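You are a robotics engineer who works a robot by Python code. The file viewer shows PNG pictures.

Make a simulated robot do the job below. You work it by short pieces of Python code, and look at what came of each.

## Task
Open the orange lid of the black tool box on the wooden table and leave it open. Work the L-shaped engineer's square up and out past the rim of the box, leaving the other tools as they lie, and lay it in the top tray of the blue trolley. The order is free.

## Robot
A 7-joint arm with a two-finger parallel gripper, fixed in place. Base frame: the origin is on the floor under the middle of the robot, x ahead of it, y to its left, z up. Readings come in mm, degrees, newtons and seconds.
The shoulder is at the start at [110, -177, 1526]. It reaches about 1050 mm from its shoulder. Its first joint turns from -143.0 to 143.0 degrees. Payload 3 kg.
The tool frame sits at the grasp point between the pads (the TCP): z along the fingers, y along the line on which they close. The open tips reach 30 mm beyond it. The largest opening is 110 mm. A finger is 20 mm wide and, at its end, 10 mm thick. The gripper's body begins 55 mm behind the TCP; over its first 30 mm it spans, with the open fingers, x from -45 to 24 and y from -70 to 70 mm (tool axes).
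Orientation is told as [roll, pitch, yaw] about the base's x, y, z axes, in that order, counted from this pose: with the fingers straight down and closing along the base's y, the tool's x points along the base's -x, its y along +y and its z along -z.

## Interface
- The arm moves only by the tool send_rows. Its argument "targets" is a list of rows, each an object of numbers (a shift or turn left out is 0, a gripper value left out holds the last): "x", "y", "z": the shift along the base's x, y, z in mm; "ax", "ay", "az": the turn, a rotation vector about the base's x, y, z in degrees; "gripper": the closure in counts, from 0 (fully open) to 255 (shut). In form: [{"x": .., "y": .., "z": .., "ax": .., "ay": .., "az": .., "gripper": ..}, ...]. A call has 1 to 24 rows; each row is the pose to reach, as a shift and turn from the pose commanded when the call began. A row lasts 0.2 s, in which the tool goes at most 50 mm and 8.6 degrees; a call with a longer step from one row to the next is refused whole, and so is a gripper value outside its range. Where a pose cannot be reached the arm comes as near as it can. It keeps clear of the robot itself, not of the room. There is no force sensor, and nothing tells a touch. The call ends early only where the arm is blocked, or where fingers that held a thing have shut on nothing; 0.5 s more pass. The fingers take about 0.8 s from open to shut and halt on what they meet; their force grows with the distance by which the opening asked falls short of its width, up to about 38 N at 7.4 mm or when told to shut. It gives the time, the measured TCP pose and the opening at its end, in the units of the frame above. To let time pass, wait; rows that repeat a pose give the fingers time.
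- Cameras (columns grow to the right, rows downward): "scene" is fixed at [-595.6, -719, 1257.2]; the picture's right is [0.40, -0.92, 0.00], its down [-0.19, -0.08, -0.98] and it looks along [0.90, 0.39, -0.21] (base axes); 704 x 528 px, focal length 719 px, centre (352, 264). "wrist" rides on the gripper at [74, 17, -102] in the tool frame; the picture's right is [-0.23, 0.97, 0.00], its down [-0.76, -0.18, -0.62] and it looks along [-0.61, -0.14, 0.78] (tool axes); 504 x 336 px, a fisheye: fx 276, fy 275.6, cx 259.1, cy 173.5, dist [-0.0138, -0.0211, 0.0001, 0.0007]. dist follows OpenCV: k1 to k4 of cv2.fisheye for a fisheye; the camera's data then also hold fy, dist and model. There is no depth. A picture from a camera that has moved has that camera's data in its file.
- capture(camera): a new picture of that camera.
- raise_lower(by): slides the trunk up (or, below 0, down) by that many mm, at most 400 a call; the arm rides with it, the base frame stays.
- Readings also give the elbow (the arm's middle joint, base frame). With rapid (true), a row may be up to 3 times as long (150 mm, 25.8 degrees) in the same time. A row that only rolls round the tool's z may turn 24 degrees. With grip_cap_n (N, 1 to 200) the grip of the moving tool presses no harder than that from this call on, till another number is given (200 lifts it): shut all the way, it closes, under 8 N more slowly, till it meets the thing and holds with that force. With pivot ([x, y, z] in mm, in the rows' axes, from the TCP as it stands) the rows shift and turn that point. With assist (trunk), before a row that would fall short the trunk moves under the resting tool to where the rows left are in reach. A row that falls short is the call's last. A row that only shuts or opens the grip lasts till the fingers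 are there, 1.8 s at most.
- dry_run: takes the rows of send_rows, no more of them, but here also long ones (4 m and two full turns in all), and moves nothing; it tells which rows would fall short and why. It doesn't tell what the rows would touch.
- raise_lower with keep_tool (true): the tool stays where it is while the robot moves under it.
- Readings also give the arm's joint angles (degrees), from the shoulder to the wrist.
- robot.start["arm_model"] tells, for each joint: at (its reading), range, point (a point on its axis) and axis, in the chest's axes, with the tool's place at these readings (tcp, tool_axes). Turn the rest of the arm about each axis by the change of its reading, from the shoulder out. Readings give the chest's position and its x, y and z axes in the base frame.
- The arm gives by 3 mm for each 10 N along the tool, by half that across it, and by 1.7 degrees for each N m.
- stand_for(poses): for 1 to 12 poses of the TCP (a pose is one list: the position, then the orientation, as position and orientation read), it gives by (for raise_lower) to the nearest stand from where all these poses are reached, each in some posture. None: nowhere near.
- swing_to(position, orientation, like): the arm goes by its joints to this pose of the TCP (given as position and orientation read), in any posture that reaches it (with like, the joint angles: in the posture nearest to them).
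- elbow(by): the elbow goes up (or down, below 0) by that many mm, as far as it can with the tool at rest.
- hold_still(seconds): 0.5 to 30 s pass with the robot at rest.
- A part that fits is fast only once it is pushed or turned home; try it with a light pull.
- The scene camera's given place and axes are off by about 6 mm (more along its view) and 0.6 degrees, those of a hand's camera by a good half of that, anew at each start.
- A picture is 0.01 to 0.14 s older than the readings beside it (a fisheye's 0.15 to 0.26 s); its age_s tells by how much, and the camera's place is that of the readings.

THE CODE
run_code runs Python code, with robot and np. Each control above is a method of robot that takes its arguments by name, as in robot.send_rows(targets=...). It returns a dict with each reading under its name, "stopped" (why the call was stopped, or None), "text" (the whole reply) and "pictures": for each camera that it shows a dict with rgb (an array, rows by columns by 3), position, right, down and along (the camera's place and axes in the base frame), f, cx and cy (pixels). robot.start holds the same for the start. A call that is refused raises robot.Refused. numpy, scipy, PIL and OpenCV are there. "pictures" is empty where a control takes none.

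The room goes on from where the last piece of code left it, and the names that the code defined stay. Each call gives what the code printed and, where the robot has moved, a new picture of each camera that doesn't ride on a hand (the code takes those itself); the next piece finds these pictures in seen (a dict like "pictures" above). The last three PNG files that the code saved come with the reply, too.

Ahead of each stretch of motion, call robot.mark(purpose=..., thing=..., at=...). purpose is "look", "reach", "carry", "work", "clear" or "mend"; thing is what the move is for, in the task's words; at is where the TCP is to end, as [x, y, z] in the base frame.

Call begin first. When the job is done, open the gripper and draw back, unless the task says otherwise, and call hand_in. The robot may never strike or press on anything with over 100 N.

Request:
begin()

```text
The code runs in /workdir/runs/start0.
time_s: 0.0
position: [760.8, -34.8, 1265.6]
orientation: [0.1, 0.0, -0.1]
gripper_width: 110.1
joint angles: [15.2, 35.7, -17.9, 2.4, 10.7, -37.7, 23.6]
elbow: [559.4, -121.0, 1482.0]
trunk travel left (down, up): [-832.0, 58.0]
chest position: [3.5, -1.6, 1439.7]
chest axes: [[1.0, -0.0004, -0.0024], [0.0004, 1.0, 0.0011], [0.0024, -0.0011, 1.0]]
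at 0 s; pictures: scene
```

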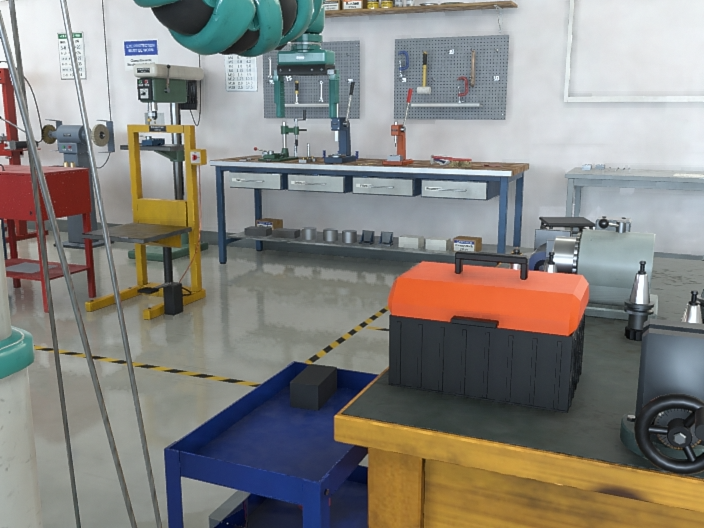

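```python
from PIL import Image
import cv2, json
print({k:v for k,v in robot.start.items() if k not in('pictures',)})
s=robot.capture(camera='scene'); w=robot.capture(camera='wrist')
S=s['pictures']['scene']; W=w['pictures']['wrist']
print({k:v for k,v in S.items() if k!='rgb'}); print({k:v for k,v in W.items() if k!='rgb'})
Image.fromarray(S['rgb']).crop((330,220,704,528)).resize((1496,1232),Image.LANCZOS).save('a.png')
Image.fromarray(W['rgb']).resize((1512,1008),Image.LANCZOS).save('b.png')
Image.fromarray(S['rgb']).crop((130,320,430,528)).resize((1200,832),Image.LANCZOS).save('c.png')
```

```text
{'stopped': None, 'text': 'time_s: 0.0\nposition: [760.8, -34.8, 1265.6]\norientation: [0.1, 0.0, -0.1]\ngripper_width: 110.1\njoint angles: [15.2, 35.7, -17.9, 2.4, 10.7, -37.7, 23.6]\nelbow: [559.4, -121.0, 1482.0]\ntrunk travel left (down, up): [-832.0, 58.0]\nchest position: [3.5, -1.6, 1439.7]\nchest axes: [[1.0, -0.0004, -0.0024], [0.0004, 1.0, 0.0011], [0.0024, -0.0011, 1.0]]', 'time_s': 0.0, 'position': [760.8, -34.8, 1265.6], 'orientation': [0.1, 0.0, -0.1], 'gripper_width': 110.1, 'joint angles': [15.2, 35.7, -17.9, 2.4, 10.7, -37.7, 23.6], 'elbow': [559.4, -121.0, 1482.0], 'trunk travel left (down, up)': [-832.0, 58.0], 'chest position': [3.5, -1.6, 1439.7], 'chest axes': [[1.0, -0.0004, -0.0024], [0.0004, 1.0, 0.0011], [0.0024, -0.0011, 1.0]], 'arm_model': {'at': [15.23, 35.67, -17.88, 2.4, 10.72, -37.69, 23.65], 'range': [[-141.0, 141.0], [-24.0, 37.0], [-36.0, 36.0], [-17.0, 37.0], [-164.0, 164.0], [-39.0, 39.0], [-172.0, 172.0]], 'point': [[106.3, -175.5, 85.6], [202.9, -201.9, -72.9], [325.4, -214.5, -35.4], [554.9, -119.6, 42.4], [609.8, -95.6, 68.1], [754.0, -32.7, 23.8], [754.3, -32.7, -36.2]], 'axis': [[0.0024, -0.0011, -1.0], [-0.7879, -2.8947, 0.0013],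 [0.5694, -0.1559, -1.9109], [1.3026, -3.7182, 0.6914], [0.8416, 0.3683, 0.3951], [1.2004, -2.7494, 0.0061], [0.0038, -0.0005, -1.0]], 'slides': [False, False, False, False, False, False, False], 'tcp': [754.8, -32.8, -171.2], 'tool_axes': [[-1.0, 0.0011, -0.0038], [0.0011, 1.0, -0.0005], [0.0038, -0.0005, -1.0]]}}
{'position': array([-595.6, -719. , 1257.2]), 'right': array([ 0.3965, -0.918 ,  0.    ]), 'down': array([-0.192 , -0.0829, -0.9779]), 'along': array([ 0.8977,  0.3877, -0.2091]), 'f': 718.9, 'cx': 352.0, 'cy': 264.0, 'age_s': 0.029}
{'position': array([ 687.2,  -18.1, 1368.1]), 'right': array([0.2281, 0.9736, 0.0034]), 'down': array([ 0.7614, -0.1806,  0.6226]), 'along': array([ 0.6068, -0.1395, -0.7825]), 'f': 276.0, 'cx': 259.1, 'cy': 173.5, 'fy': 275.6, 'dist': array([-0.0138, -0.0211,  0.0001,  0.0007]), 'model': 'fisheye', 'age_s': 0.202}
at 0 s; pictures: a.png, b.png, c.png
```

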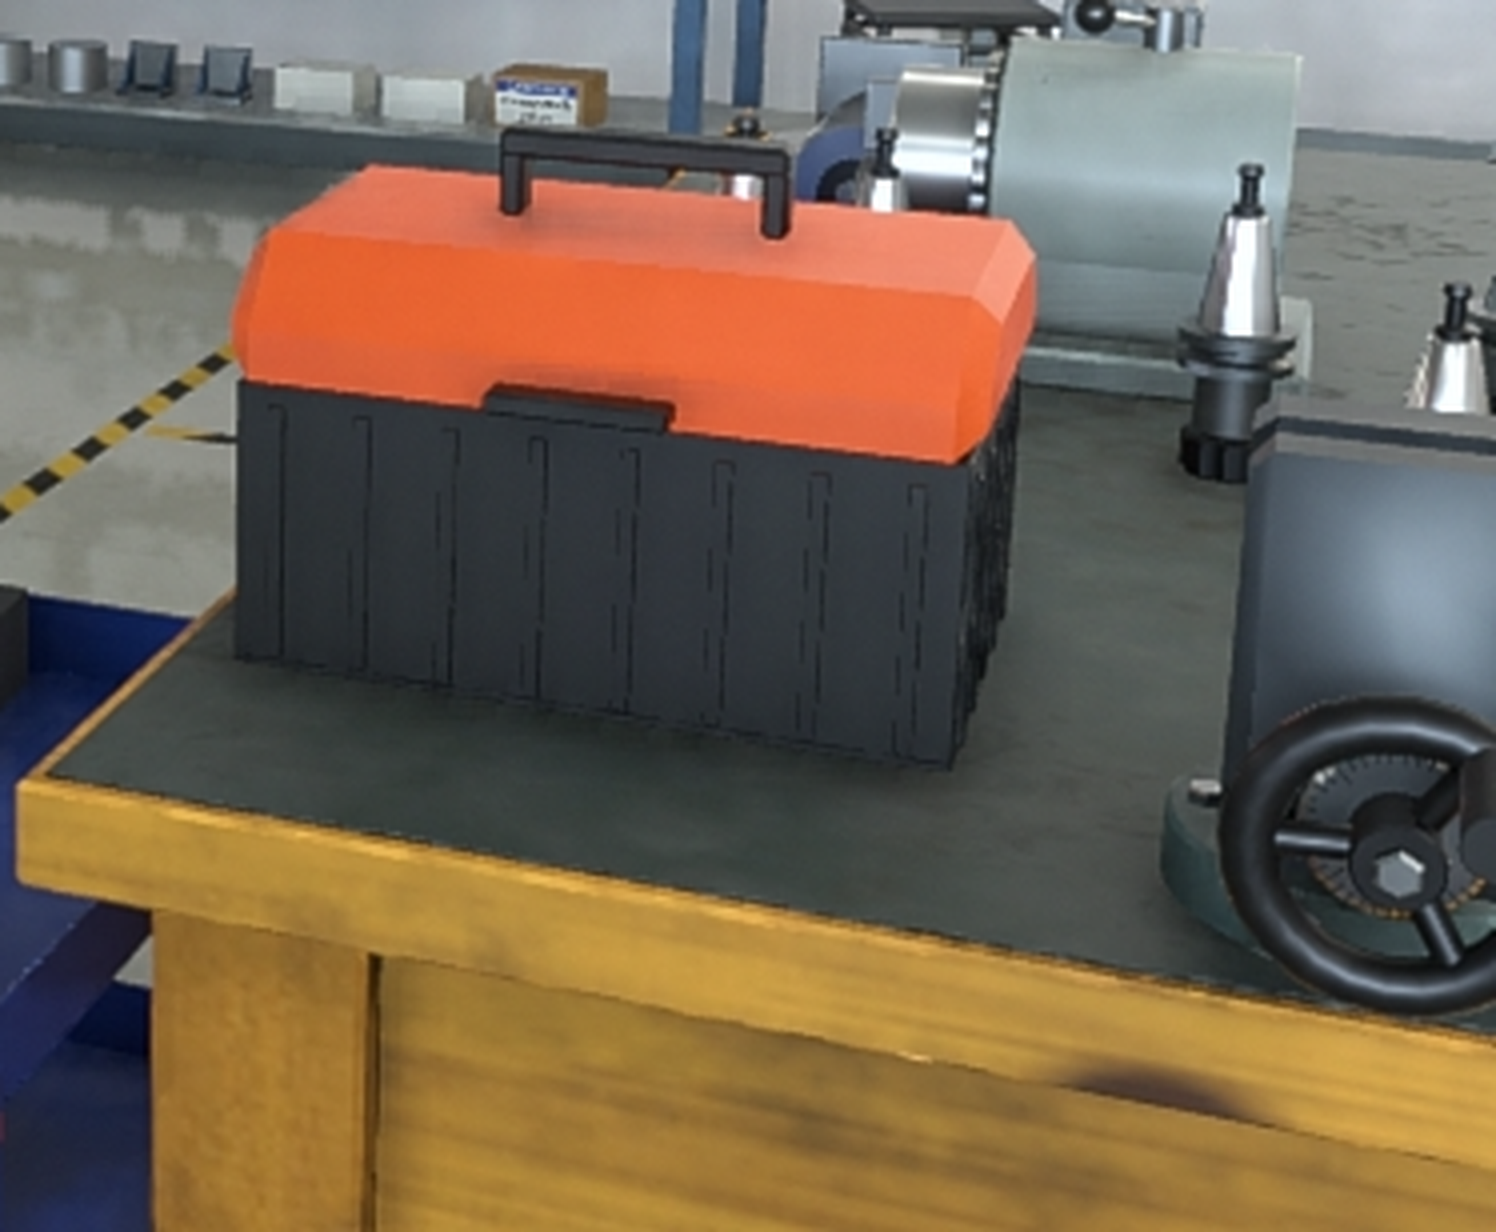

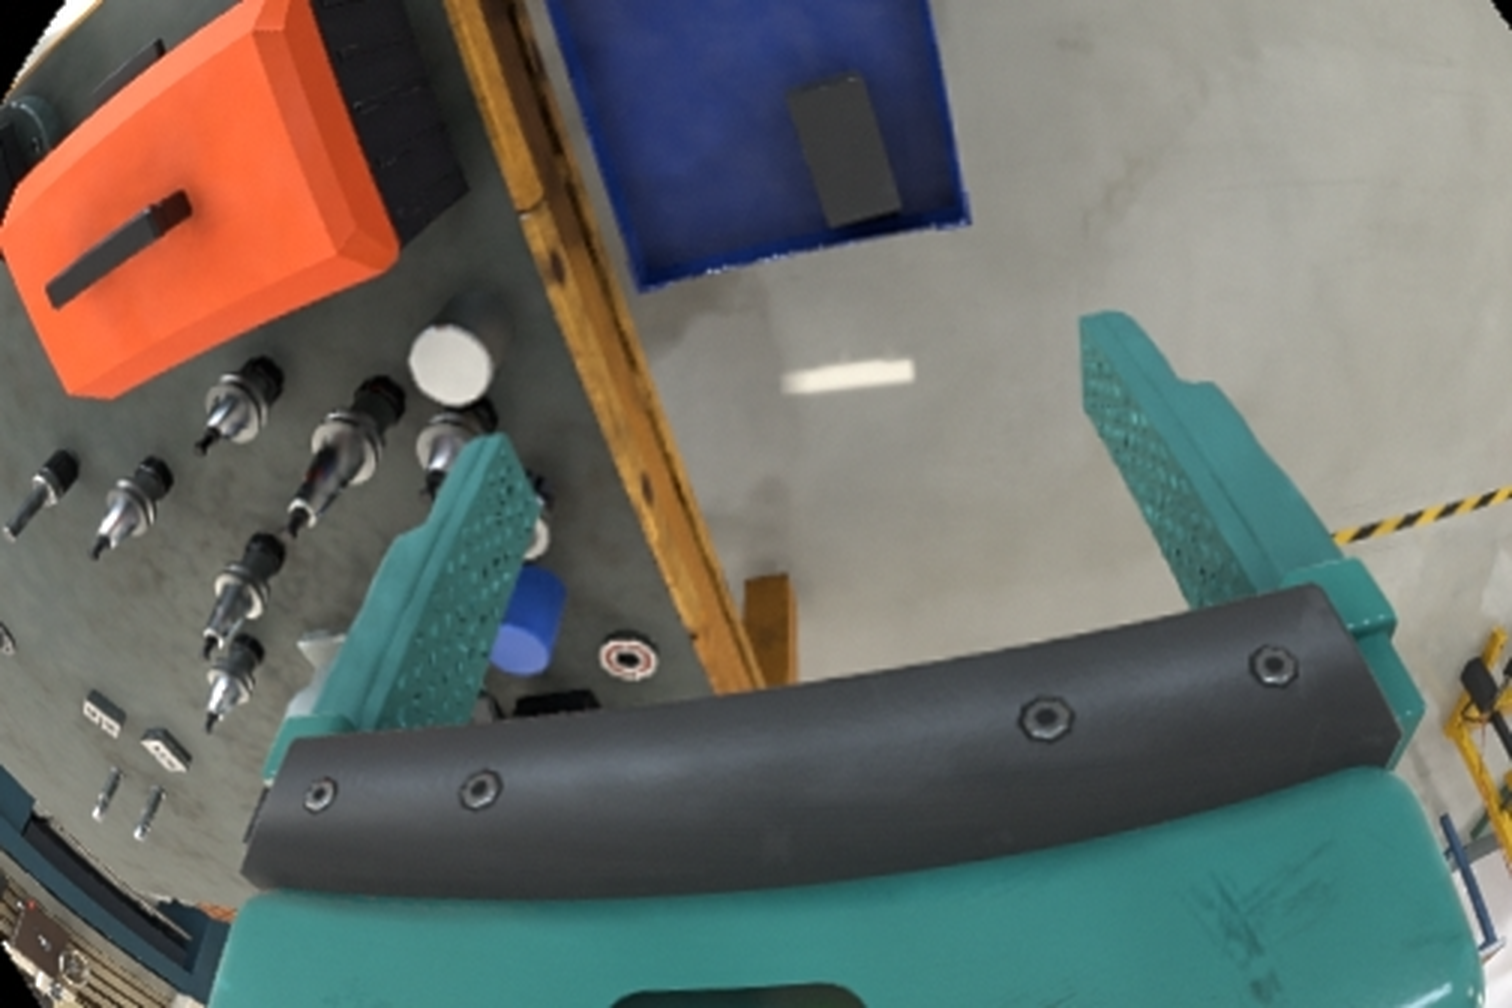

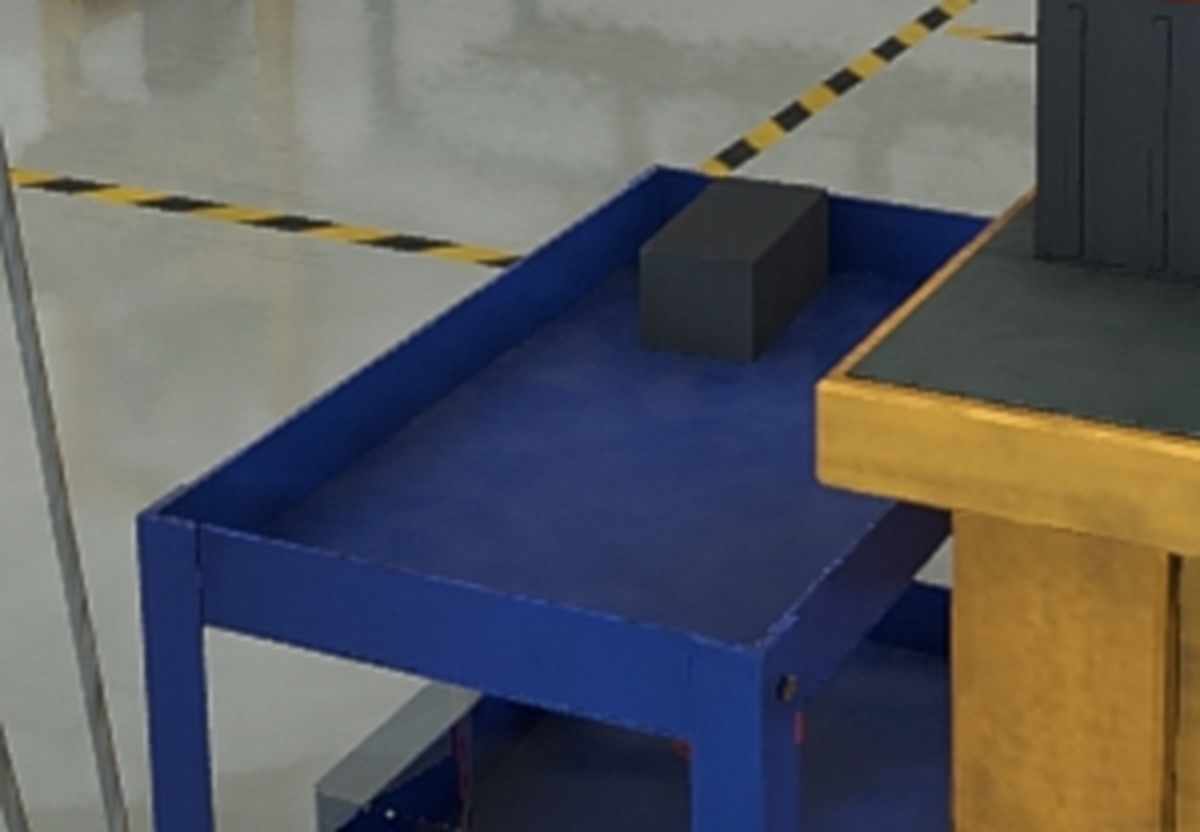

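```python
from scipy.spatial.transform import Rotation as Rot
np.set_printoptions(precision=1,suppress=True,linewidth=150)
def ray(P,u,v):
    if P.get('model')=='fisheye':
        K=np.array([[P['f'],0,P['cx']],[0,P['fy'],P['cy']],[0,0,1.]])
        xd=(u-P['cx'])/P['f']; yd=(v-P['cy'])/P['fy']; td=np.hypot(xd,yd); k=P['dist']
        th=td
        for i in range(30):
            f=th*(1+k[0]*th**2+k[1]*th**4+k[2]*th**6+k[3]*th**8)-td
            df=1+3*k[0]*th**2+5*k[1]*th**4+7*k[2]*th**6+9*k[3]*th**8
            th-=f/df
        d=np.array([np.sin(th)*xd/max(td,1e-9),np.sin(th)*yd/max(td,1e-9),np.cos(th)])
    else:
        d=np.array([(u-P['cx'])/P['f'],(v-P['cy'])/P['f'],1.])
    w=d[0]*np.array(P['right'])+d[1]*np.array(P['down'])+d[2]*np.array(P['along'])
    return np.array(P['position'],float),w/np.linalg.norm(w)
def proj(P,X):
    X=np.atleast_2d(np.array(X,float))-P['position']
    x=X@P['right'];y=X@P['down'];z=X@P['along']
    if P.get('model')=='fisheye':
        r=np.hypot(x,y); th=np.arctan2(r,z);k=P['dist']
        td=th*(1+k[0]*th**2+k[1]*th**4+k[2]*th**6+k[3]*th**8)
        return np.c_[P['cx']+P['f']*td*x/np.maximum(r,1e-9),P['cy']+P['fy']*td*y/np.maximum(r,1e-9)]
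    return np.c_[P['cx']+P['f']*x/z,P['cy']+P['f']*y/z]
def tri(*obs):
    A=np.zeros((3,3));b=np.zeros(3);rs=[ray(*o) for o in obs]
    for o,d in rs:
        M=np.eye(3)-np.outer(d,d);A+=M;b+=M@o
    X=np.linalg.solve(A,b)
    return X,[round(float(np.linalg.norm(np.cross(X-o,d))),1) for o,d in rs]
def onz(P,u,v,z):
    o,d=ray(P,u,v);return o+d*(z-o[2])/d[2]
def crop(P,box,sc,name,gamma=1.0,grid=0):
    im=P['rgb'].astype(float)/255
    im=(im**gamma*255).astype(np.uint8)
    I=Image.fromarray(im).crop(box); I=I.resize((I.width*sc,I.height*sc),Image.BICUBIC)
    I.save(name); return I
S0,W0=S,W
sa=lambda x,y:(S0,330+x/4-.5,220+y/4-.5)
wb=lambda x,y:(W0,x/3-.5,y/3-.5)
sc_=lambda x,y:(S0,130+x/4-.5,320+y/4-.5)
print('handle left top',tri(sa(512,131),wb(155,222)))
print('handle right top',tri(sa(782,152),wb(50,298)))
print('handle left foot',tri(sa(513,212),wb(185,203)))
print('lid top back left',tri(sa(368,166),wb(333,262)))
print('lid top front left',tri(sa(275,231),wb(252,30)))
print('lid top back right',tri(sa(1008,221),wb(70,393)))
print('tab left',tri(sa(485,396),wb(160,40)))
print('tray far left',tri(sc_(657,167),wb(970,222)))
print('block',tri(sc_(642,251),wb(860,74)),tri(sc_(754,262),wb(787,95)),tri(sc_(826,190),wb(830,228)))
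crop(W0,(0,0,180,150),8,'a.png',0.7)
crop(S0,(380,240,600,420),7,'b.png',0.7)
```

```text
handle left top (array([ 685. , -377.8,  997.8]), [2.1, 2.1])
handle right top (array([ 684.2, -502.8,  998.7]), [1.1, 1.1])
handle left foot (array([ 684.5, -380.7,  960.6]), [0.6, 0.6])
lid top back left (array([ 759.4, -288.7,  962.7]), [3.1, 3.1])
lid top front left (array([ 610.9, -289.4,  959. ]), [0.5, 0.5])
lid top back right (array([ 759.2, -593.4,  957.9]), [3.0, 3.0])
tab left (array([ 565.6, -401.3,  905.3]), [1.8, 1.8])
tray far left (array([951.1, 108.2, 629. ]), [3.0, 3.0])
block (array([791.2,  33.2, 641.2]), [3.0, 3.0]) (array([797.7, -33.6, 642.5]), [1.0, 1.0]) (array([927.7, -21.8, 640.8]), [3.3, 3.3])
at 0 s; pictures: a.png, b.png
```

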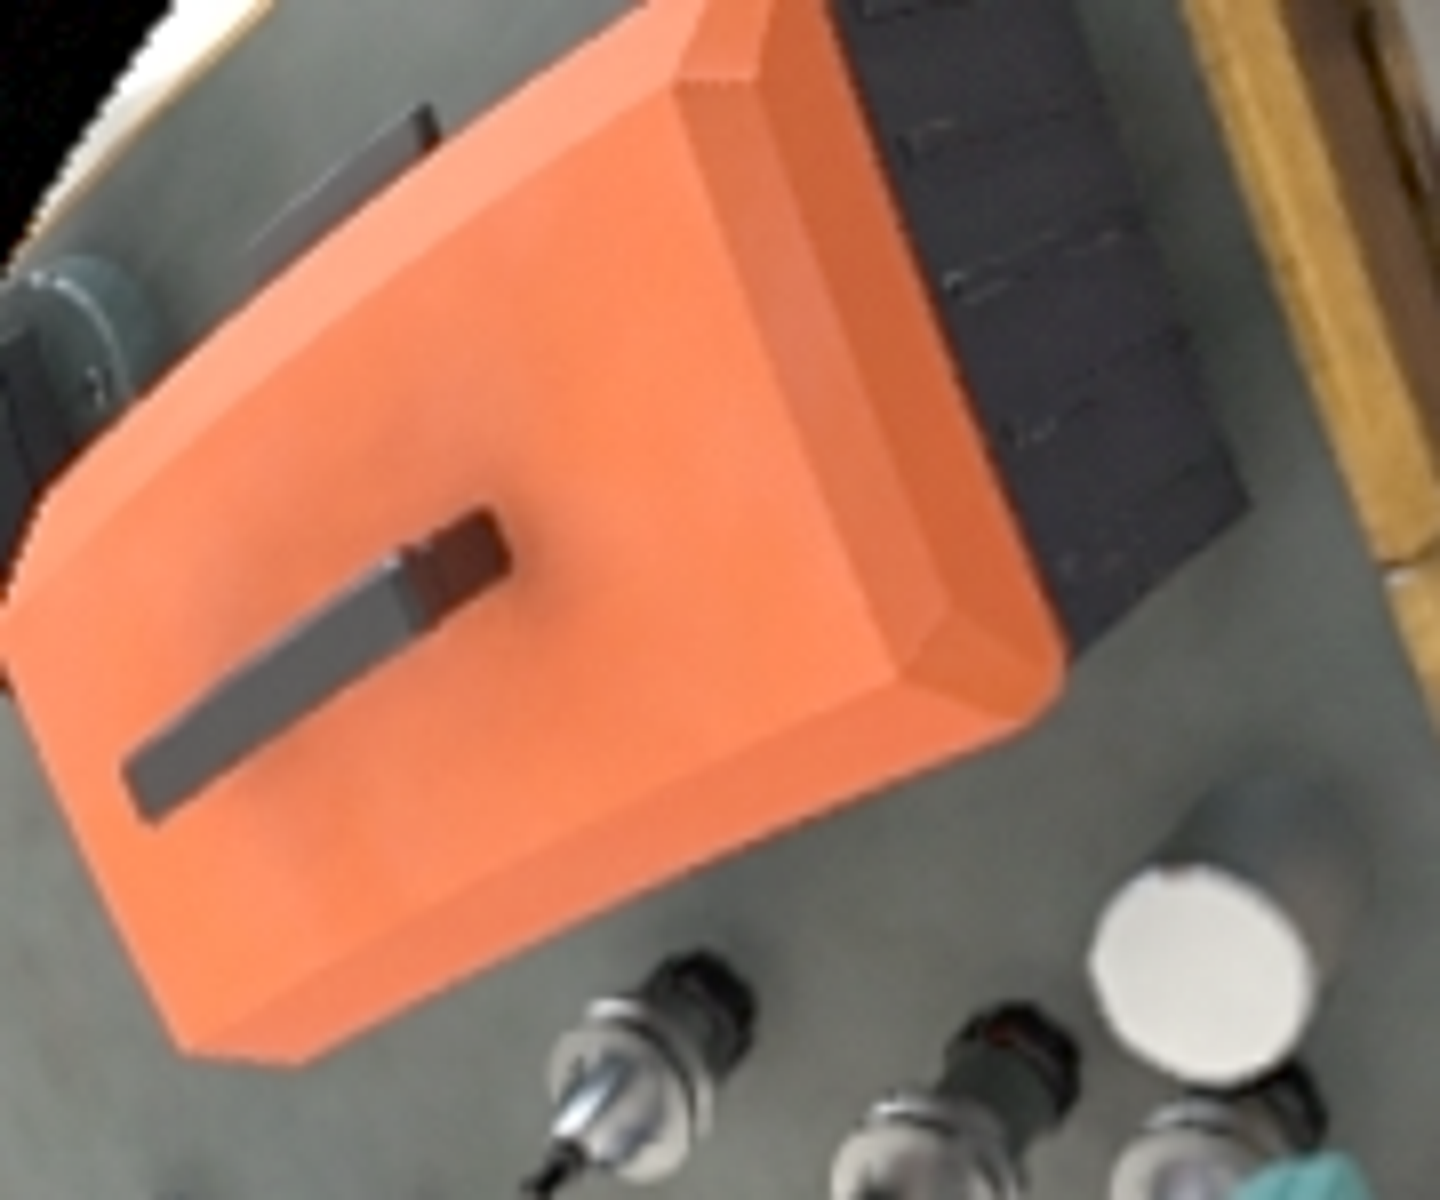

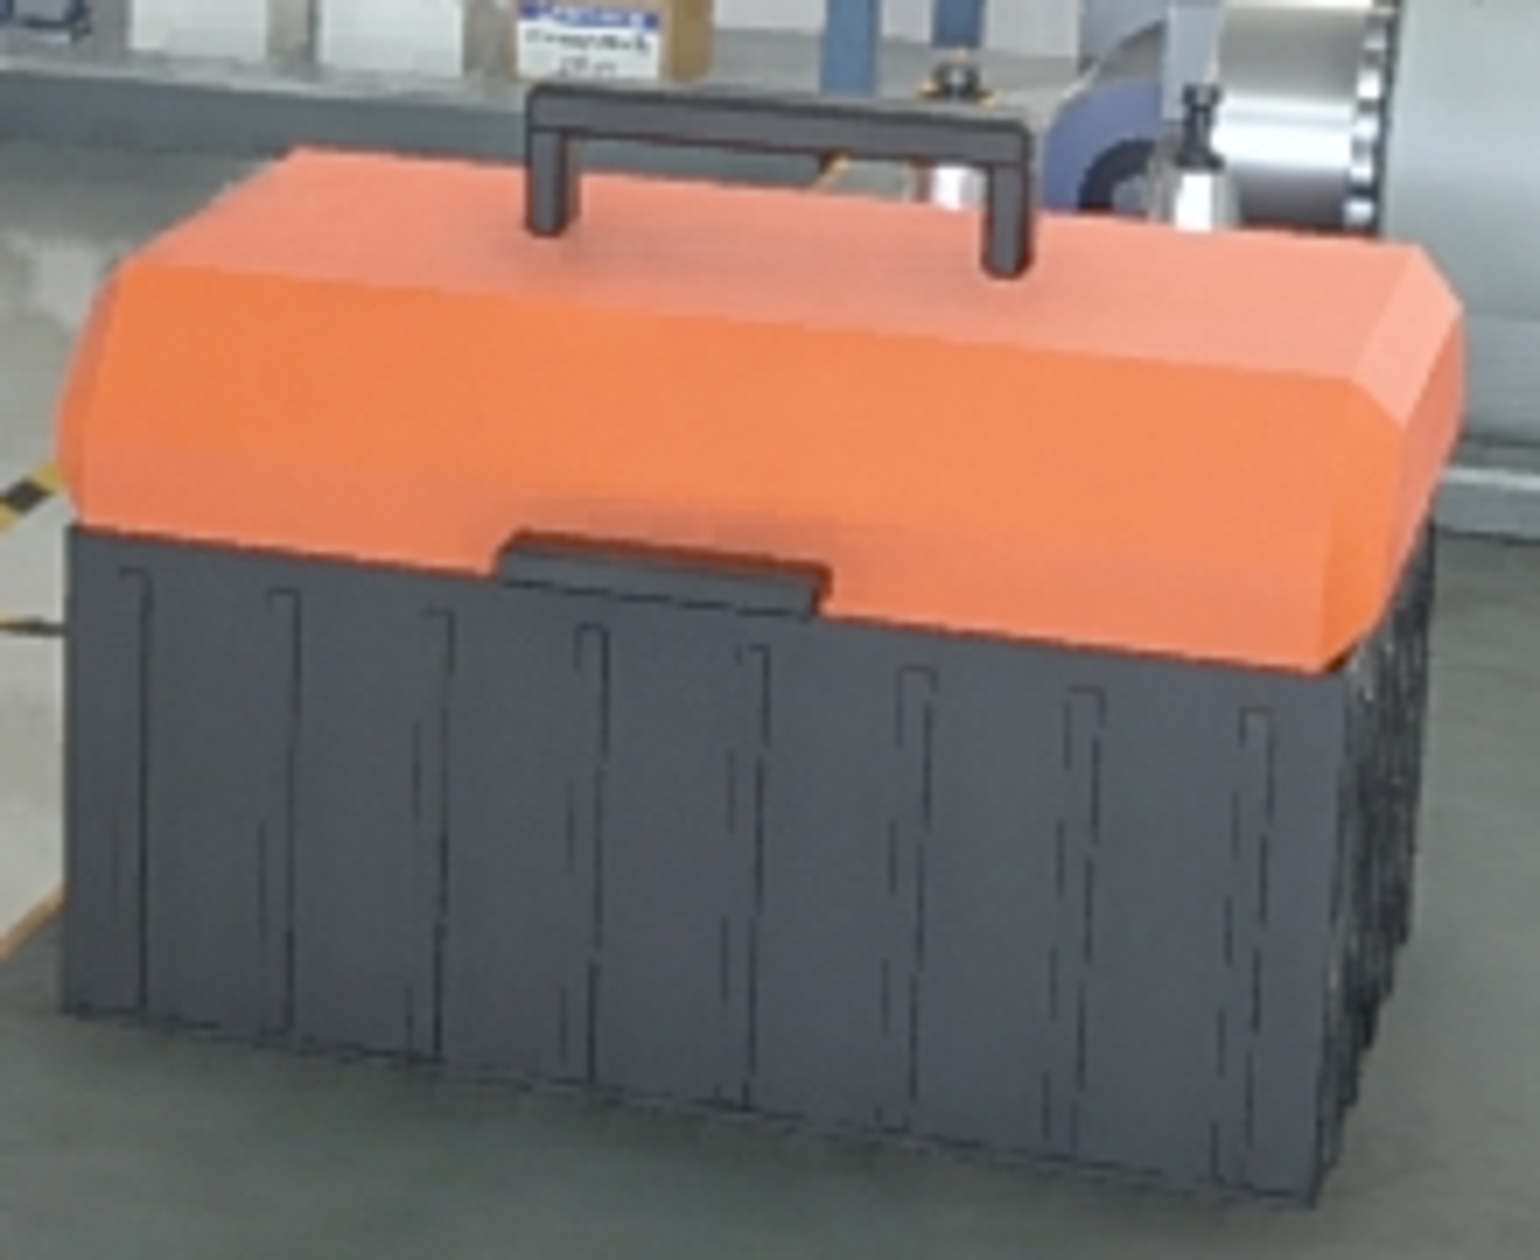

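```python
from scipy.optimize import least_squares
sb=lambda x,y:(380+x/7-.5,240+y/7-.5)
wa=lambda x,y:(x/8-.5,y/8-.5)
names=['cx','cy','yaw','z0','zr','zt','hx','hy','tx','ty','tabx','taby','tabz0','tabz1']
p0=np.array([685,-441,0,760,890,960,100,165,75,152,120,40,895,905.])
def bp(p,n):
    q=dict(zip(names,p))
    kind,s=n.split('_'); sx={'F':-1,'B':1}[s[0]]; sy={'L':1,'R':-1}[s[1]]
    if kind=='bot': l=[sx*q['hx'],sy*q['hy'],q['z0']]
    if kind=='rim': l=[sx*q['hx'],sy*q['hy'],q['zr']]
    if kind=='top': l=[sx*q['tx'],sy*q['ty'],q['zt']]
    if kind=='tabT': l=[-q['tabx'] if s[0]=='F' else -q['hx'],sy*q['taby'],q['tabz1']]
    if kind=='tabB': l=[-q['tabx'] if s[0]=='F' else -q['hx'],sy*q['taby'],q['tabz0']]
    return Rot.from_euler('z',q['yaw'],degrees=True).apply(l)+[q['cx'],q['cy'],0]
obs=[('S',S0,n,sb(*xy)) for n,xy in dict(rim_FL=(67,524),bot_FL=(62,1012),rim_FR=(1345,675),bot_FR=(1315,1205),top_FL=(124,262),top_BL=(297,148),top_BR=(1416,245),top_FR=(1350,380),tabT_FL=(500,553),tabB_FL=(498,583),tabT_FR=(815,587),tabB_FR=(813,618),tabT_BL=(517,533),tabT_BR=(829,568)).items()]
obs+=[('W',W0,n,wa(*xy)) for n,xy in dict(top_FL=(673,82),top_BL=(897,678),top_BR=(185,1050),bot_BL=(1252,505),tabT_FL=(415,108),tabB_FL=(430,103)).items()]
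def adj(P,e):
    A=np.c_[P['right'],P['down'],P['along']]
    Q=dict(P); Q['position']=P['position']+A@e[:3]
    B=A@Rot.from_rotvec(np.radians(e[3:6])).as_matrix()
    Q['right'],Q['down'],Q['along']=B.T
    return Q
def res(x):
    p=x[:len(names)];es=x[-12:-6];ew=x[-6:];r=[]
    for c,P,n,uv in obs:
        r+=list((proj(adj(P,es if c=='S' else ew),bp(p,n))[0]-uv)/0.6)
    r+=list(es/[4,4,7,.4,.4,.4])+list(ew/[2,2,3,.25,.25,.25])
    return np.array(r)
def fit():
    global eS,eW,box
    f=least_squares(res,np.r_[p0,np.zeros(12)],loss='soft_l1',f_scale=2)
    sd=np.sqrt(np.diag(np.linalg.inv(f.jac.T@f.jac)))
    for n,v,s in zip(names,f.x,sd):print(n,round(v,1),'+-',round(s,1))
    eS=f.x[-12:-6];eW=f.x[-6:];box=f.x[:len(names)];print(eS.round(2).tolist(),eW.round(2).tolist());print(f.fun)
fit()
Sa=adj(S0,eS)
print('table corner',onz(Sa,*sa(20,782)[1:],box[3]),onz(Sa,*sa(1496,1045)[1:],box[3]))
print('divider base',onz(Sa,*sa(1165,880)[1:],box[3]),'holder',onz(Sa,*sa(1225,475)[1:],box[3]))
for xy in [(140,515),(760,652),(657,167)]: print('tray rim',onz(Sa,*sc_(*xy)[1:],629))
Wa=adj(W0,eW)
for xy in [(262,378),(382,398),(478,320),(152,475)]: print('behind',onz(Wa,*wb(*xy)[1:],box[3]))
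```

```text
cx 684.3 +- 3.3
cy -448.8 +- 3.5
yaw -0.0 +- 0.3
z0 753.3 +- 5.1
zr 887.1 +- 4.5
zt 951.9 +- 4.4
hx 100.7 +- 1.5
hy 159.9 +- 1.0
tx 75.0 +- 0.9
ty 153.7 +- 1.0
tabx 122.4 +- 1.5
taby 38.8 +- 0.5
tabz0 892.2 +- 4.4
tabz1 899.3 +- 4.4
[0.79, 0.85, 1.0, -0.32, 0.25, 0.18] [0.14, 0.03, -0.6, -0.08, -0.06, -0.08]
[-0.5  0.3 -0.3 -0.2  0.3 -0.2 -1.   0.2 -0.1  0.1  0.5  0.5 -0.  -0.2 -0.2 -0.5 -0.3  0.3 -0.1 -0.2 -0.2  0.8 -0.   0.2  1.2 -0.5  1.  -0.5 -0.5
 -0.3  0.8 -0.5 -0.7 -0.1  0.   0.5 -0.   0.3  0.2  0.3  0.2  0.2  0.1 -0.8  0.6  0.5  0.1  0.  -0.2 -0.3 -0.2 -0.3]
table corner [ 420.5 -254.   753.3] [ 421.  -809.3  753.3]
divider base [ 509.5 -698.   753.3] holder [1046.9 -700.8  753.3]
tray rim [412.1  94.  629. ]
tray rim [ 411.6 -228.9  629. ]
tray rim [925.3  89.2 629. ]
behind [ 877.6 -573.6  753.3]
behind [ 938.5 -451.8  753.3]
behind [ 894.6 -325.9  753.3]
behind [ 933.1 -813.3  753.3]
at 0 s; pictures: none, as the robot has not moved
```

```python
AM=robot.start['arm_model']
at=np.array(AM['at']);rng=np.array(AM['range']);pts=np.array(AM['point']);axs=np.array(AM['axis'])
R0=np.diag([-1.,1,-1])
def ori2R(o): return Rot.from_euler('xyz',o,degrees=True).as_matrix()@R0
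def R2ori(R): return Rot.from_matrix(R@R0.T).as_euler('xyz',degrees=True)
def fk(q,chest):
    R=np.eye(3);t=np.zeros(3);P=[]
    for i in range(7):
        P.append(R@pts[i]+t+chest)
        Ri=Rot.from_rotvec(axs[i]*np.radians(q[i]-at[i])).as_matrix()
        t=t+R@(pts[i]-Ri@pts[i]);R=R@Ri
    return R@np.array(AM['tcp'])+t+chest,R@np.array(AM['tool_axes']).T,np.array(P)
def ik(p,R,q0,chest,w=0.02):
    mid=rng.mean(1);half=(rng[:,1]-rng[:,0])/2
    def f(q):
        a,b,_=fk(q,chest)
        return np.r_[a-p,300*Rot.from_matrix(b@R.T).as_rotvec(),w*(q-q0)*np.linalg.norm(axs,axis=1),1.0*((q-mid)/half)**3]
    r=least_squares(f,np.clip(q0,rng[:,0]+.01,rng[:,1]-.01),bounds=(rng[:,0],rng[:,1]))
    return r.x,np.linalg.norm(r.fun[:6])
chest0=np.array(robot.start['chest position'])
Ry=lambda a:Rot.from_euler('y',a,degrees=True).as_matrix()
Rz=lambda a:Rot.from_euler('z',a,degrees=True).as_matrix()
Rx=lambda a:Rot.from_euler('x',a,degrees=True).as_matrix()
H=np.array([785,-449,887.]);T0=np.array([550,-449,896.])
for sgn in (90,-90):
  Rg=Ry(-90)@Rz(sgn)@R0
  print('yaw',sgn,'tool x',Rg[:,0])
  poses=[list(H+Ry(a)@(T0-H))+list(R2ori(Ry(a)@Rg)) for a in (0,20,40,60,80,100,110)]
  poses=[list(T0-[60,0,0])+list(R2ori(Rg))]+poses
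  print(robot.stand_for(poses=[[float(v) for v in p] for p in poses])['text'])
  for dz in (0,-150,-300):
    q=at.copy();ch=chest0+[0,0,dz];print(' dz',dz)
    ps=np.array(robot.start['position']);rv=Rot.from_matrix(Rg@R0.T).as_rotvec()
    for s in np.linspace(0,1,8): q,e=ik(ps+(T0-[60,0,0]-ps)*s,Rot.from_rotvec(rv*s).as_matrix()@R0,q,ch)
    for p in poses:
        q,e=ik(np.array(p[:3]),ori2R(p[3:]),q,ch);P=fk(q,ch)[2];print('   ',np.array(p[:3]),q,round(e,1),P[3],P[5])
```

```text
yaw 90 tool x [-0. -1. -0.]
by: None
 dz 0
    [ 490. -449.  896.] [109.1   8.2 -24.7  -8.9 -80.4  15.6 -96.7] 0.0 [ 237.9 -473.8 1104.8] [ 295.  -449.   895.9]
    [ 550. -449.  896.] [ 96.3   8.8 -24.1  -5.7 -75.3  15.4 -89.6] 0.0 [ 296.  -447.7 1105.8] [ 355.  -449.   895.9]
    [ 567.3 -449.   975.8] [  90.7   19.5  -31.4  -12.6  -28.4   11.8 -104.5] 0.0 [ 357.9 -498.  1253.2] [ 384.  -449.  1042.4]
    [ 610.8 -449.  1044.9] [ 68.9  30.1 -30.3 -15.9 -16.4   8.  -79.9] 0.0 [ 467.5 -418.8 1386. ] [ 461.3 -449.  1170.2]
    [ 675.3 -449.  1095. ] [ 54.5  33.6 -29.1 -17.  -69.7   2.3 -13.1] 0.1 [ 512.8 -327.5 1432.8] [ 577.7 -449.1 1263.8]
    [ 753.1 -449.  1120. ] [  35.3   32.3   -9.2  -16.7 -164.     6.9   58.6] 4.1 [ 551.5 -365.  1428.4] [ 715.2 -449.5 1312. ]
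    [ 834.7 -449.  1116.9] [  29.3   30.3   -5.1  -12.3 -164.    13.4   59.6] 121.6 [ 563.  -355.4 1391.1] [ 744.5 -448.4 1314.1]
    [ 873.8 -449.  1104.7] [  25.5   29.1   -2.9  -10.4 -164.    15.9   61.3] 180.7 [ 568.4 -344.6 1366.6] [ 753.6 -440.8 1303.6]
 dz -150
    [ 490. -449.  896.] [ -6.5  14.3  28.2 -10.9 -30.5  33.  -50.5] 0.0 [ 427.1 -338.9 1029.9] [ 295.  -449.   895.9]
    [ 550. -449.  896.] [ -7.6  16.2  27.1  -9.5 -31.8  29.5 -50.1] 0.0 [ 453.1 -324.1 1045.3] [ 355.  -449.   895.9]
    [ 567.3 -449.   975.8] [ -9.7  29.1  36.  -15.8 -72.9  20.8 -62.7] 0.0 [ 451.7 -349.2 1224. ] [ 384.  -449.  1042.4]
    [ 610.8 -449.  1044.9] [ -13.3   37.    36.   -15.6 -107.8    8.7  -37.4] 36.5 [ 442.  -332.  1307.2] [ 477.3 -468.7 1141.1]
    [ 675.3 -449.  1095. ] [ -23.    26.4   36.    -1.  -144.7   21.6   32.9] 0.1 [ 481.2 -266.4 1194.7] [ 577.8 -449.1 1263.9]
    [ 753.1 -449.  1120. ] [   4.9   27.3   15.6    2.6 -164.    27.7   53.7] 39.1 [ 546.5 -329.9 1184. ] [ 684.9 -455.  1296.6]
    [ 834.7 -449.  1116.9] [  39.7   34.9  -13.4  -11.6 -164.    18.5   68. ] 118.3 [ 538.2 -355.  1324.2] [ 739.8 -435.9 1305.7]
    [ 873.8 -449.  1104.7] [  37.4   34.   -12.3  -10.9 -164.    19.9   69.7] 177.1 [ 546.4 -349.9 1309.9] [ 748.8 -428.9 1292.2]
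 dz -300
    [ 490. -449.  896.] [  16.2   37.    36.    -6.1   41.7  -29.9 -172. ] 275.0 [ 322.7 -475.4 1157. ] [ 440.5 -629.1 1056.9]
    [ 550. -449.  896.] [   9.    37.    36.    -6.1   43.1  -26.5 -172. ] 248.2 [ 358.4 -446.5 1157.1] [ 495.6 -585.1 1059.6]
    [ 567.3 -449.   975.8] [   5.8   37.    36.    -3.8   39.   -28.3 -172. ] 170.0 [ 373.  -432.2 1157.1] [ 509.2 -583.5 1079.2]
    [ 610.8 -449.  1044.9] [ -11.7   37.    36.     9.2   19.   -39.  -142.8] 105.8 [ 437.7 -340.9 1157.2] [ 552.3 -512.5 1227.5]
    [ 675.3 -449.  1095. ] [ -21.    37.    35.1   10.6    3.9  -39.  -138.8] 31.1 [ 465.6 -281.1 1160. ] [ 586.  -445.  1238.6]
    [ 753.1 -449.  1120. ] [  30.8   37.    -2.6    5.     8.   -39.  -111.2] 49.0 [ 522.  -372.4 1221.4] [ 719.4 -451.1 1270.4]
    [ 834.7 -449.  1116.9] [  23.5   37.    -1.8    3.5   -3.   -39.  -112. ] 132.9 [ 541.4 -324.4 1221.5] [ 743.  -402.9 1248.1]
    [ 873.8 -449.  1104.7] [  22.    37.    -2.4    2.6   -6.5  -39.  -112.1] 184.0 [ 546.5 -308.6 1221.4] [ 750.4 -384.7 1235. ]
yaw -90 tool x [-0.  1. -0.]
by: None
 dz 0
    [ 490. -449.  896.] [117.7   6.  -12.7  -6.1  70.9 -21.8 -86.3] 0.0 [ 121.8 -440.5 1028.2] [ 295.  -449.   896.1]
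    [ 550. -449.  896.] [104.7   5.9 -13.   -3.7  81.  -22.  -81.8] 0.0 [ 183.  -430.1 1028.7] [ 355.  -449.   896.1]
    [ 567.3 -449.   975.8] [129.    4.1 -25.3  -8.7  65.2  -6.4 -80.4] 0.0 [ 170.3 -454.7 1085.2] [ 384.1 -449.  1042.6]
    [ 610.8 -449.  1044.9] [120.7   6.  -34.8  -9.2  86.6   4.5 -82.3] 0.0 [ 244.4 -468.5 1165. ] [ 461.5 -449.  1170.4]
    [ 675.3 -449.  1095. ] [  85.4    8.7  -36.     4.4  132.4   18.2 -113.9] 0.0 [ 393.1 -361.5 1188.5] [ 577.9 -449.1 1263.9]
    [ 753.1 -449.  1120. ] [ 57.3  22.8 -22.3  -0.6 164.   20.4 -99.5] 16.9 [ 494.9 -400.6 1268.2] [ 706.  -436.6 1308.6]
    [ 834.7 -449.  1116.9] [  28.7   27.5   -5.3   -6.9  164.    18.6 -100.2] 99.7 [ 564.6 -349.5 1334.4] [ 777.1 -389.2 1307. ]
    [ 873.8 -449.  1104.7] [  24.2   27.4   -2.7   -6.7  164.    19.8 -102.2] 150.2 [ 569.9 -335.5 1330.7] [ 781.9 -377.7 1302.9]
 dz -150
    [ 490. -449.  896.] [ 16.5  19.   36.  -17.   92.2 -39.  -79.3] 62.8 [ 317.  -475.4 1118.3] [ 311.3 -515.7  904.1]
    [ 550. -449.  896.] [  2.5  17.8  36.  -17.  112.5 -39.  -70.1] 43.0 [ 376.2 -416.1 1106.5] [ 375.  -490.1  901.5]
    [ 567.3 -449.   975.8] [ 18.   28.4  36.  -17.   75.4 -26.4 -66.7] 80.2 [ 333.  -488.2 1216.1] [ 417.4 -531.2 1019.7]
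    [ 610.8 -449.  1044.9] [ 12.9  37.   36.  -17.   50.8 -13.2 -38.7] 44.3 [ 339.4 -462.8 1307.1] [ 485.8 -482.6 1146.8]
    [ 675.3 -449.  1095. ] [ 39.7  37.    2.5 -17.   54.5  -9.7  -0.6] 71.5 [ 457.8 -468.9 1371.3] [ 582.9 -466.1 1192.8]
    [ 753.1 -449.  1120. ] [ 28.3  36.9  -1.4  -2.    5.3 -31.3  65. ] 0.0 [ 526.2 -365.1 1369.4] [ 719.1 -449.  1312. ]
    [ 834.7 -449.  1116.9] [ 24.6  33.1  -2.7   4.8  -2.9 -39.   69.1] 92.1 [ 563.1 -335.7 1295.5] [ 767.1 -412.5 1296.7]
    [ 873.8 -449.  1104.7] [ 22.7  32.6  -2.9   4.5  -6.5 -39.   69.1] 149.4 [ 570.3 -319.6 1285.9] [ 775.  -394.2 1277.6]
 dz -300
    [ 490. -449.  896.] [ 29.4  26.6  36.  -17.   70.  -36.7 -76.4] 113.3 [ 266.3 -525.6 1047. ] [ 323.1 -566.2  840.5]
    [ 550. -449.  896.] [ 20.5  27.1  36.  -17.   80.3 -35.  -72.8] 97.8 [ 318.4 -497.7 1052.4] [ 390.5 -548.1  852.9]
    [ 567.3 -449.   975.8] [ 22.8  37.   36.  -17.   55.3 -21.7 -49.2] 103.0 [ 286.9 -498.  1157. ] [ 431.  -548.4 1001.3]
    [ 610.8 -449.  1044.9] [ 26.5  37.   25.  -17.   60.9 -16.7 -36.3] 153.7 [ 359.8 -501.8 1188.3] [ 511.6 -534.8 1035.3]
    [ 675.3 -449.  1095. ] [ 41.6  37.    2.9 -17.   73.6 -11.3 -19.3] 198.9 [ 445.  -483.  1221.2] [ 596.5 -492.2 1064.6]
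    [ 753.1 -449.  1120. ] [  -0.5   37.    17.4   -5.7  164.    24.1 -119.7] 63.6 [ 522.6 -301.8 1205. ] [ 697.3 -399.9 1290.8]
    [ 834.7 -449.  1116.9] [  13.    36.5    6.1   -7.6  164.    25.1 -112.1] 132.3 [ 543.6 -312.8 1211.3] [ 742.4 -376.8 1273.4]
    [ 873.8 -449.  1104.7] [  16.4   35.2    2.8   -6.7  164.    26.8 -111.2] 178.0 [ 555.9 -314.  1188. ] [ 758.3 -366.3 1249.6]
at 0 s; pictures: scene
```

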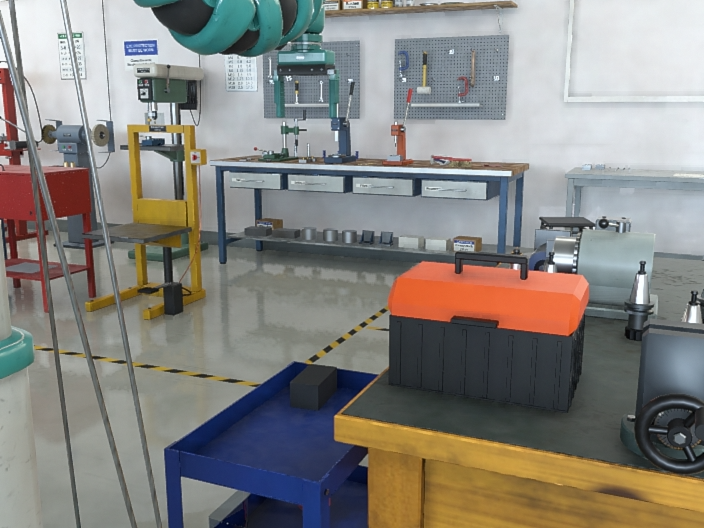

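```python
G0=np.array([569,-449,896.])
def hand(pitch): return Ry(-(90-pitch))@R0
def arcpose(a,p0=35,p1=52):
    R=hand(p0+(p1-p0)*a/100); g=H+Ry(a)@(G0-H); return g-22*R[:,2],R
for dz in (-100,-170,-240,-300):
    q=at.copy();ch=chest0+[0,0,dz];print(' dz',dz)
    ps=np.array(robot.start['position'])+[0,0,dz];p,R=arcpose(0);p=p-70*R[:,2];rv=Rot.from_matrix(R@R0.T).as_rotvec()
    for s in np.linspace(0,1,8):
        q,e=ik(ps+(p-ps)*s,Rot.from_rotvec(rv*s).as_matrix()@R0,q,ch)
        if e>1:print('    way',s,e)
    print('   pre',q)
    for a in (0,20,40,60,80,100,110):
        p,R=arcpose(a);q,e=ik(p,R,q,ch);P=fk(q,ch)[2];print('   ',a,p,q,round(e,1),P[3],P[5])
for nm,pp in dict(box=[685,-449,790,0,0,0],tray=[600,-70,620,0,0,0]).items(): print(nm,robot.stand_for(poses=[pp])['text'])
print(tri((Sa,*sa(745,115)[1:]),(Wa,*wb(295,528)[1:])),tri((Sa,*sa(886,130)[1:]),(Wa,*wb(203,450)[1:])),tri((Sa,*sa(886,130)[1:]),(Wa,*wb(295,528)[1:])))
```

```text
dz -100
    way 0.2857142857142857 50.53899081669716
    way 0.42857142857142855 88.11838747117558
    way 0.5714285714285714 68.98733783280495
    way 0.7142857142857142 87.41215867568201
   pre [ 141.     7.4  -35.   -14.3   60.2    2.2 -152.4]
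    0 [ 551.  -449.   908.6] [ 126.1    9.1  -32.7  -10.9   59.    -0.3 -143.7] 0.0 [ 186.4 -508.2 1065.6] [ 391.3 -448.9 1020.5]
    20 [ 567.9 -449.   983. ] [ 134.3    2.7  -36.   -11.7   75.6    6.8 -172. ] 3.3 [ 200.4 -467.7 1064. ] [ 414.  -446.3 1101.8]
    40 [ 608.9 -449.  1047.4] [ 137.    -4.6  -36.   -10.9   61.1   12.  -172. ] 46.9 [ 244.4 -417.8 1061.8] [ 441.7 -408.3 1154.2]
    60 [ 669.3 -449.  1094.2] [ 133.6   -9.5  -36.    -8.9   50.3   14.2 -172. ] 90.9 [ 293.7 -372.4 1077.3] [ 479.8 -375.3 1190.9]
    80 [ 741.8 -449.  1117.8] [ 127.9  -13.4  -36.    -5.7   39.7   13.4 -172. ] 138.5 [ 334.4 -324.6 1098. ] [ 522.8 -342.7 1206.3]
    100 [ 817.8 -449.  1115.5] [ 136.3  -24.   -29.8    2.4    1.9    6.7 -172. ] 177.7 [ 381.1 -256.1 1171.7] [ 590.8 -304.4 1206.4]
    110 [ 854.3 -449.  1104.6] [ 134.5  -24.   -30.3    3.3    1.1    5.5 -172. ] 199.6 [ 382.4 -251.9 1172.9] [ 593.9 -299.8 1195.3]
 dz -170
    way 0.2857142857142857 52.58531386796392
    way 0.42857142857142855 101.07591959387557
    way 0.5714285714285714 100.62915783286357
    way 0.7142857142857142 107.11897302268147
    way 0.8571428571428571 115.56636797200015
    way 1.0 47.1827540532191
   pre [ 141.     5.1  -36.   -14.2   70.6    3.8 -164.8]
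    0 [ 551.  -449.   908.6] [ 135.9    4.7  -36.   -12.7   72.6    4.4 -165.6] 0.0 [ 177.3 -484.8  999.9] [ 391.3 -448.9 1020.5]
    20 [ 567.9 -449.   983. ] [ 141.    -3.6  -36.   -12.4   62.9   11.3 -172. ] 34.0 [ 218.5 -433.7  990.2] [ 415.8 -418.9 1082. ]
    40 [ 608.9 -449.  1047.4] [ 141.    -9.9  -36.   -11.8   51.3   16.2 -172. ] 68.2 [ 269.8 -392.2 1008.8] [ 440.3 -387.4 1144.6]
    60 [ 669.3 -449.  1094.2] [ 137.1  -14.1  -36.   -10.    41.8   17.5 -172. ] 110.5 [ 312.4 -354.4 1032.5] [ 471.9 -362.3 1180.9]
    80 [ 741.8 -449.  1117.8] [ 129.9  -18.4  -36.    -5.8   27.9   15.6 -172. ] 155.1 [ 354.5 -301.8 1065.2] [ 525.6 -328.5 1197.7]
    100 [ 817.8 -449.  1115.5] [ 124.8  -24.   -36.     0.9    5.9    9.5 -172. ] 190.8 [ 382.4 -253.6 1117.6] [ 583.4 -299.7 1188.6]
    110 [ 854.3 -449.  1104.6] [ 123.8  -24.   -36.     1.9    4.6    7.9 -172. ] 211.4 [ 383.7 -249.1 1117.6] [ 589.2 -295.1 1173.8]
 dz -240
    way 0.2857142857142857 52.35265355652388
    way 0.42857142857142855 105.00694751691918
    way 0.5714285714285714 145.0887795869805
    way 0.7142857142857142 136.75291286447197
    way 0.8571428571428571 135.182262394001
    way 1.0 120.6230318712422
   pre [ 108.2   37.   -36.   -17.   105.6  -19.3 -127.6]
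    0 [ 551.  -449.   908.6] [ 103.7   32.9  -36.   -17.   113.8  -14.9 -138.4] 88.3 [ 297.8 -534.2 1174.9] [ 435.7 -536.9 1006. ]
    20 [ 567.9 -449.   983. ] [ 100.1   37.   -36.   -13.6  101.7  -14.9 -109.3] 100.3 [ 322.6 -506.9 1217. ] [ 473.9 -533.3 1062.3]
    40 [ 608.9 -449.  1047.4] [ 99.6  37.  -36.    2.8  47.7 -23.6 -27.5] 103.5 [ 325.5 -505.  1217. ] [ 538.  -542.4 1185.7]
    60 [ 669.3 -449.  1094.2] [ 93.5  37.  -36.    8.7  34.1 -29.5  -4.9] 52.4 [ 359.  -480.3 1217.1] [ 573.1 -487.5 1257.7]
    80 [ 741.8 -449.  1117.8] [ 84.2  35.4 -35.1  10.2  21.1 -31.    0.5] 0.0 [ 403.4 -450.6 1203.2] [ 612.8 -449.  1264. ]
    100 [ 817.8 -449.  1115.5] [ 58.4  33.8 -21.    9.1  16.6 -32.3  -6.7] 0.0 [ 490.  -425.1 1207.4] [ 697.7 -449.  1269.1]
    110 [ 854.3 -449.  1104.6] [ 38.2  33.3  -7.9   8.   15.6 -32.3 -15.1] 0.0 [ 533.9 -395.8 1209.2] [ 738.8 -448.9 1261.7]
 dz -300
    way 0.2857142857142857 50.429649882414246
    way 0.42857142857142855 102.44263318910309
    way 0.5714285714285714 144.98235973755206
    way 0.7142857142857142 173.97088938835483
    way 0.8571428571428571 162.62124046204093
    way 1.0 143.90453036989845
   pre [ 109.5   37.   -36.   -17.   108.8  -21.  -130.7]
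    0 [ 551.  -449.   908.6] [ 101.5   37.   -36.   -17.   114.   -17.7 -128.5] 103.2 [ 314.2 -512.1 1157. ] [ 444.9 -545.8  985.8]
    20 [ 567.9 -449.   983. ] [103.8  37.  -36.   -6.3  78.1 -16.9 -74.4] 127.6 [ 300.8 -520.  1157. ] [ 484.8 -559.5 1047. ]
    40 [ 608.9 -449.  1047.4] [100.9  37.  -36.   11.5  41.9 -32.7  -3.3] 86.6 [ 318.  -509.8 1157. ] [ 521.7 -510.9 1234.7]
    60 [ 669.3 -449.  1094.2] [ 94.2  37.  -36.   13.1  33.  -33.8   4.2] 26.9 [ 355.  -483.6 1157.1] [ 550.4 -465.9 1252.1]
    80 [ 741.8 -449.  1117.8] [ 77.5  35.6 -29.8  12.9  24.3 -35.3   2.6] 0.0 [ 422.5 -458.6 1158. ] [ 612.8 -449.  1264. ]
    100 [ 817.8 -449.  1115.5] [ 50.1  35.2 -14.4   9.8  20.2 -35.   -7.9] 0.0 [ 501.2 -419.8 1179.2] [ 697.7 -448.9 1269.1]
    110 [ 854.3 -449.  1104.6] [ 28.4  35.3  -0.6   7.4  16.2 -33.6 -18.8] 9.9 [ 533.3 -376.6 1189.3] [ 729.1 -444.3 1257.3]
box by: -300.0
tray by: -300.0
(array([ 936.1, -445.9,  954. ]), [4.1, 4.1]) (array([ 862. , -517.8,  951.3]), [22.4, 22.4]) (array([ 965.9, -502.1,  928.3]), [25.7, 25.7])
at 0 s; pictures: scene
```

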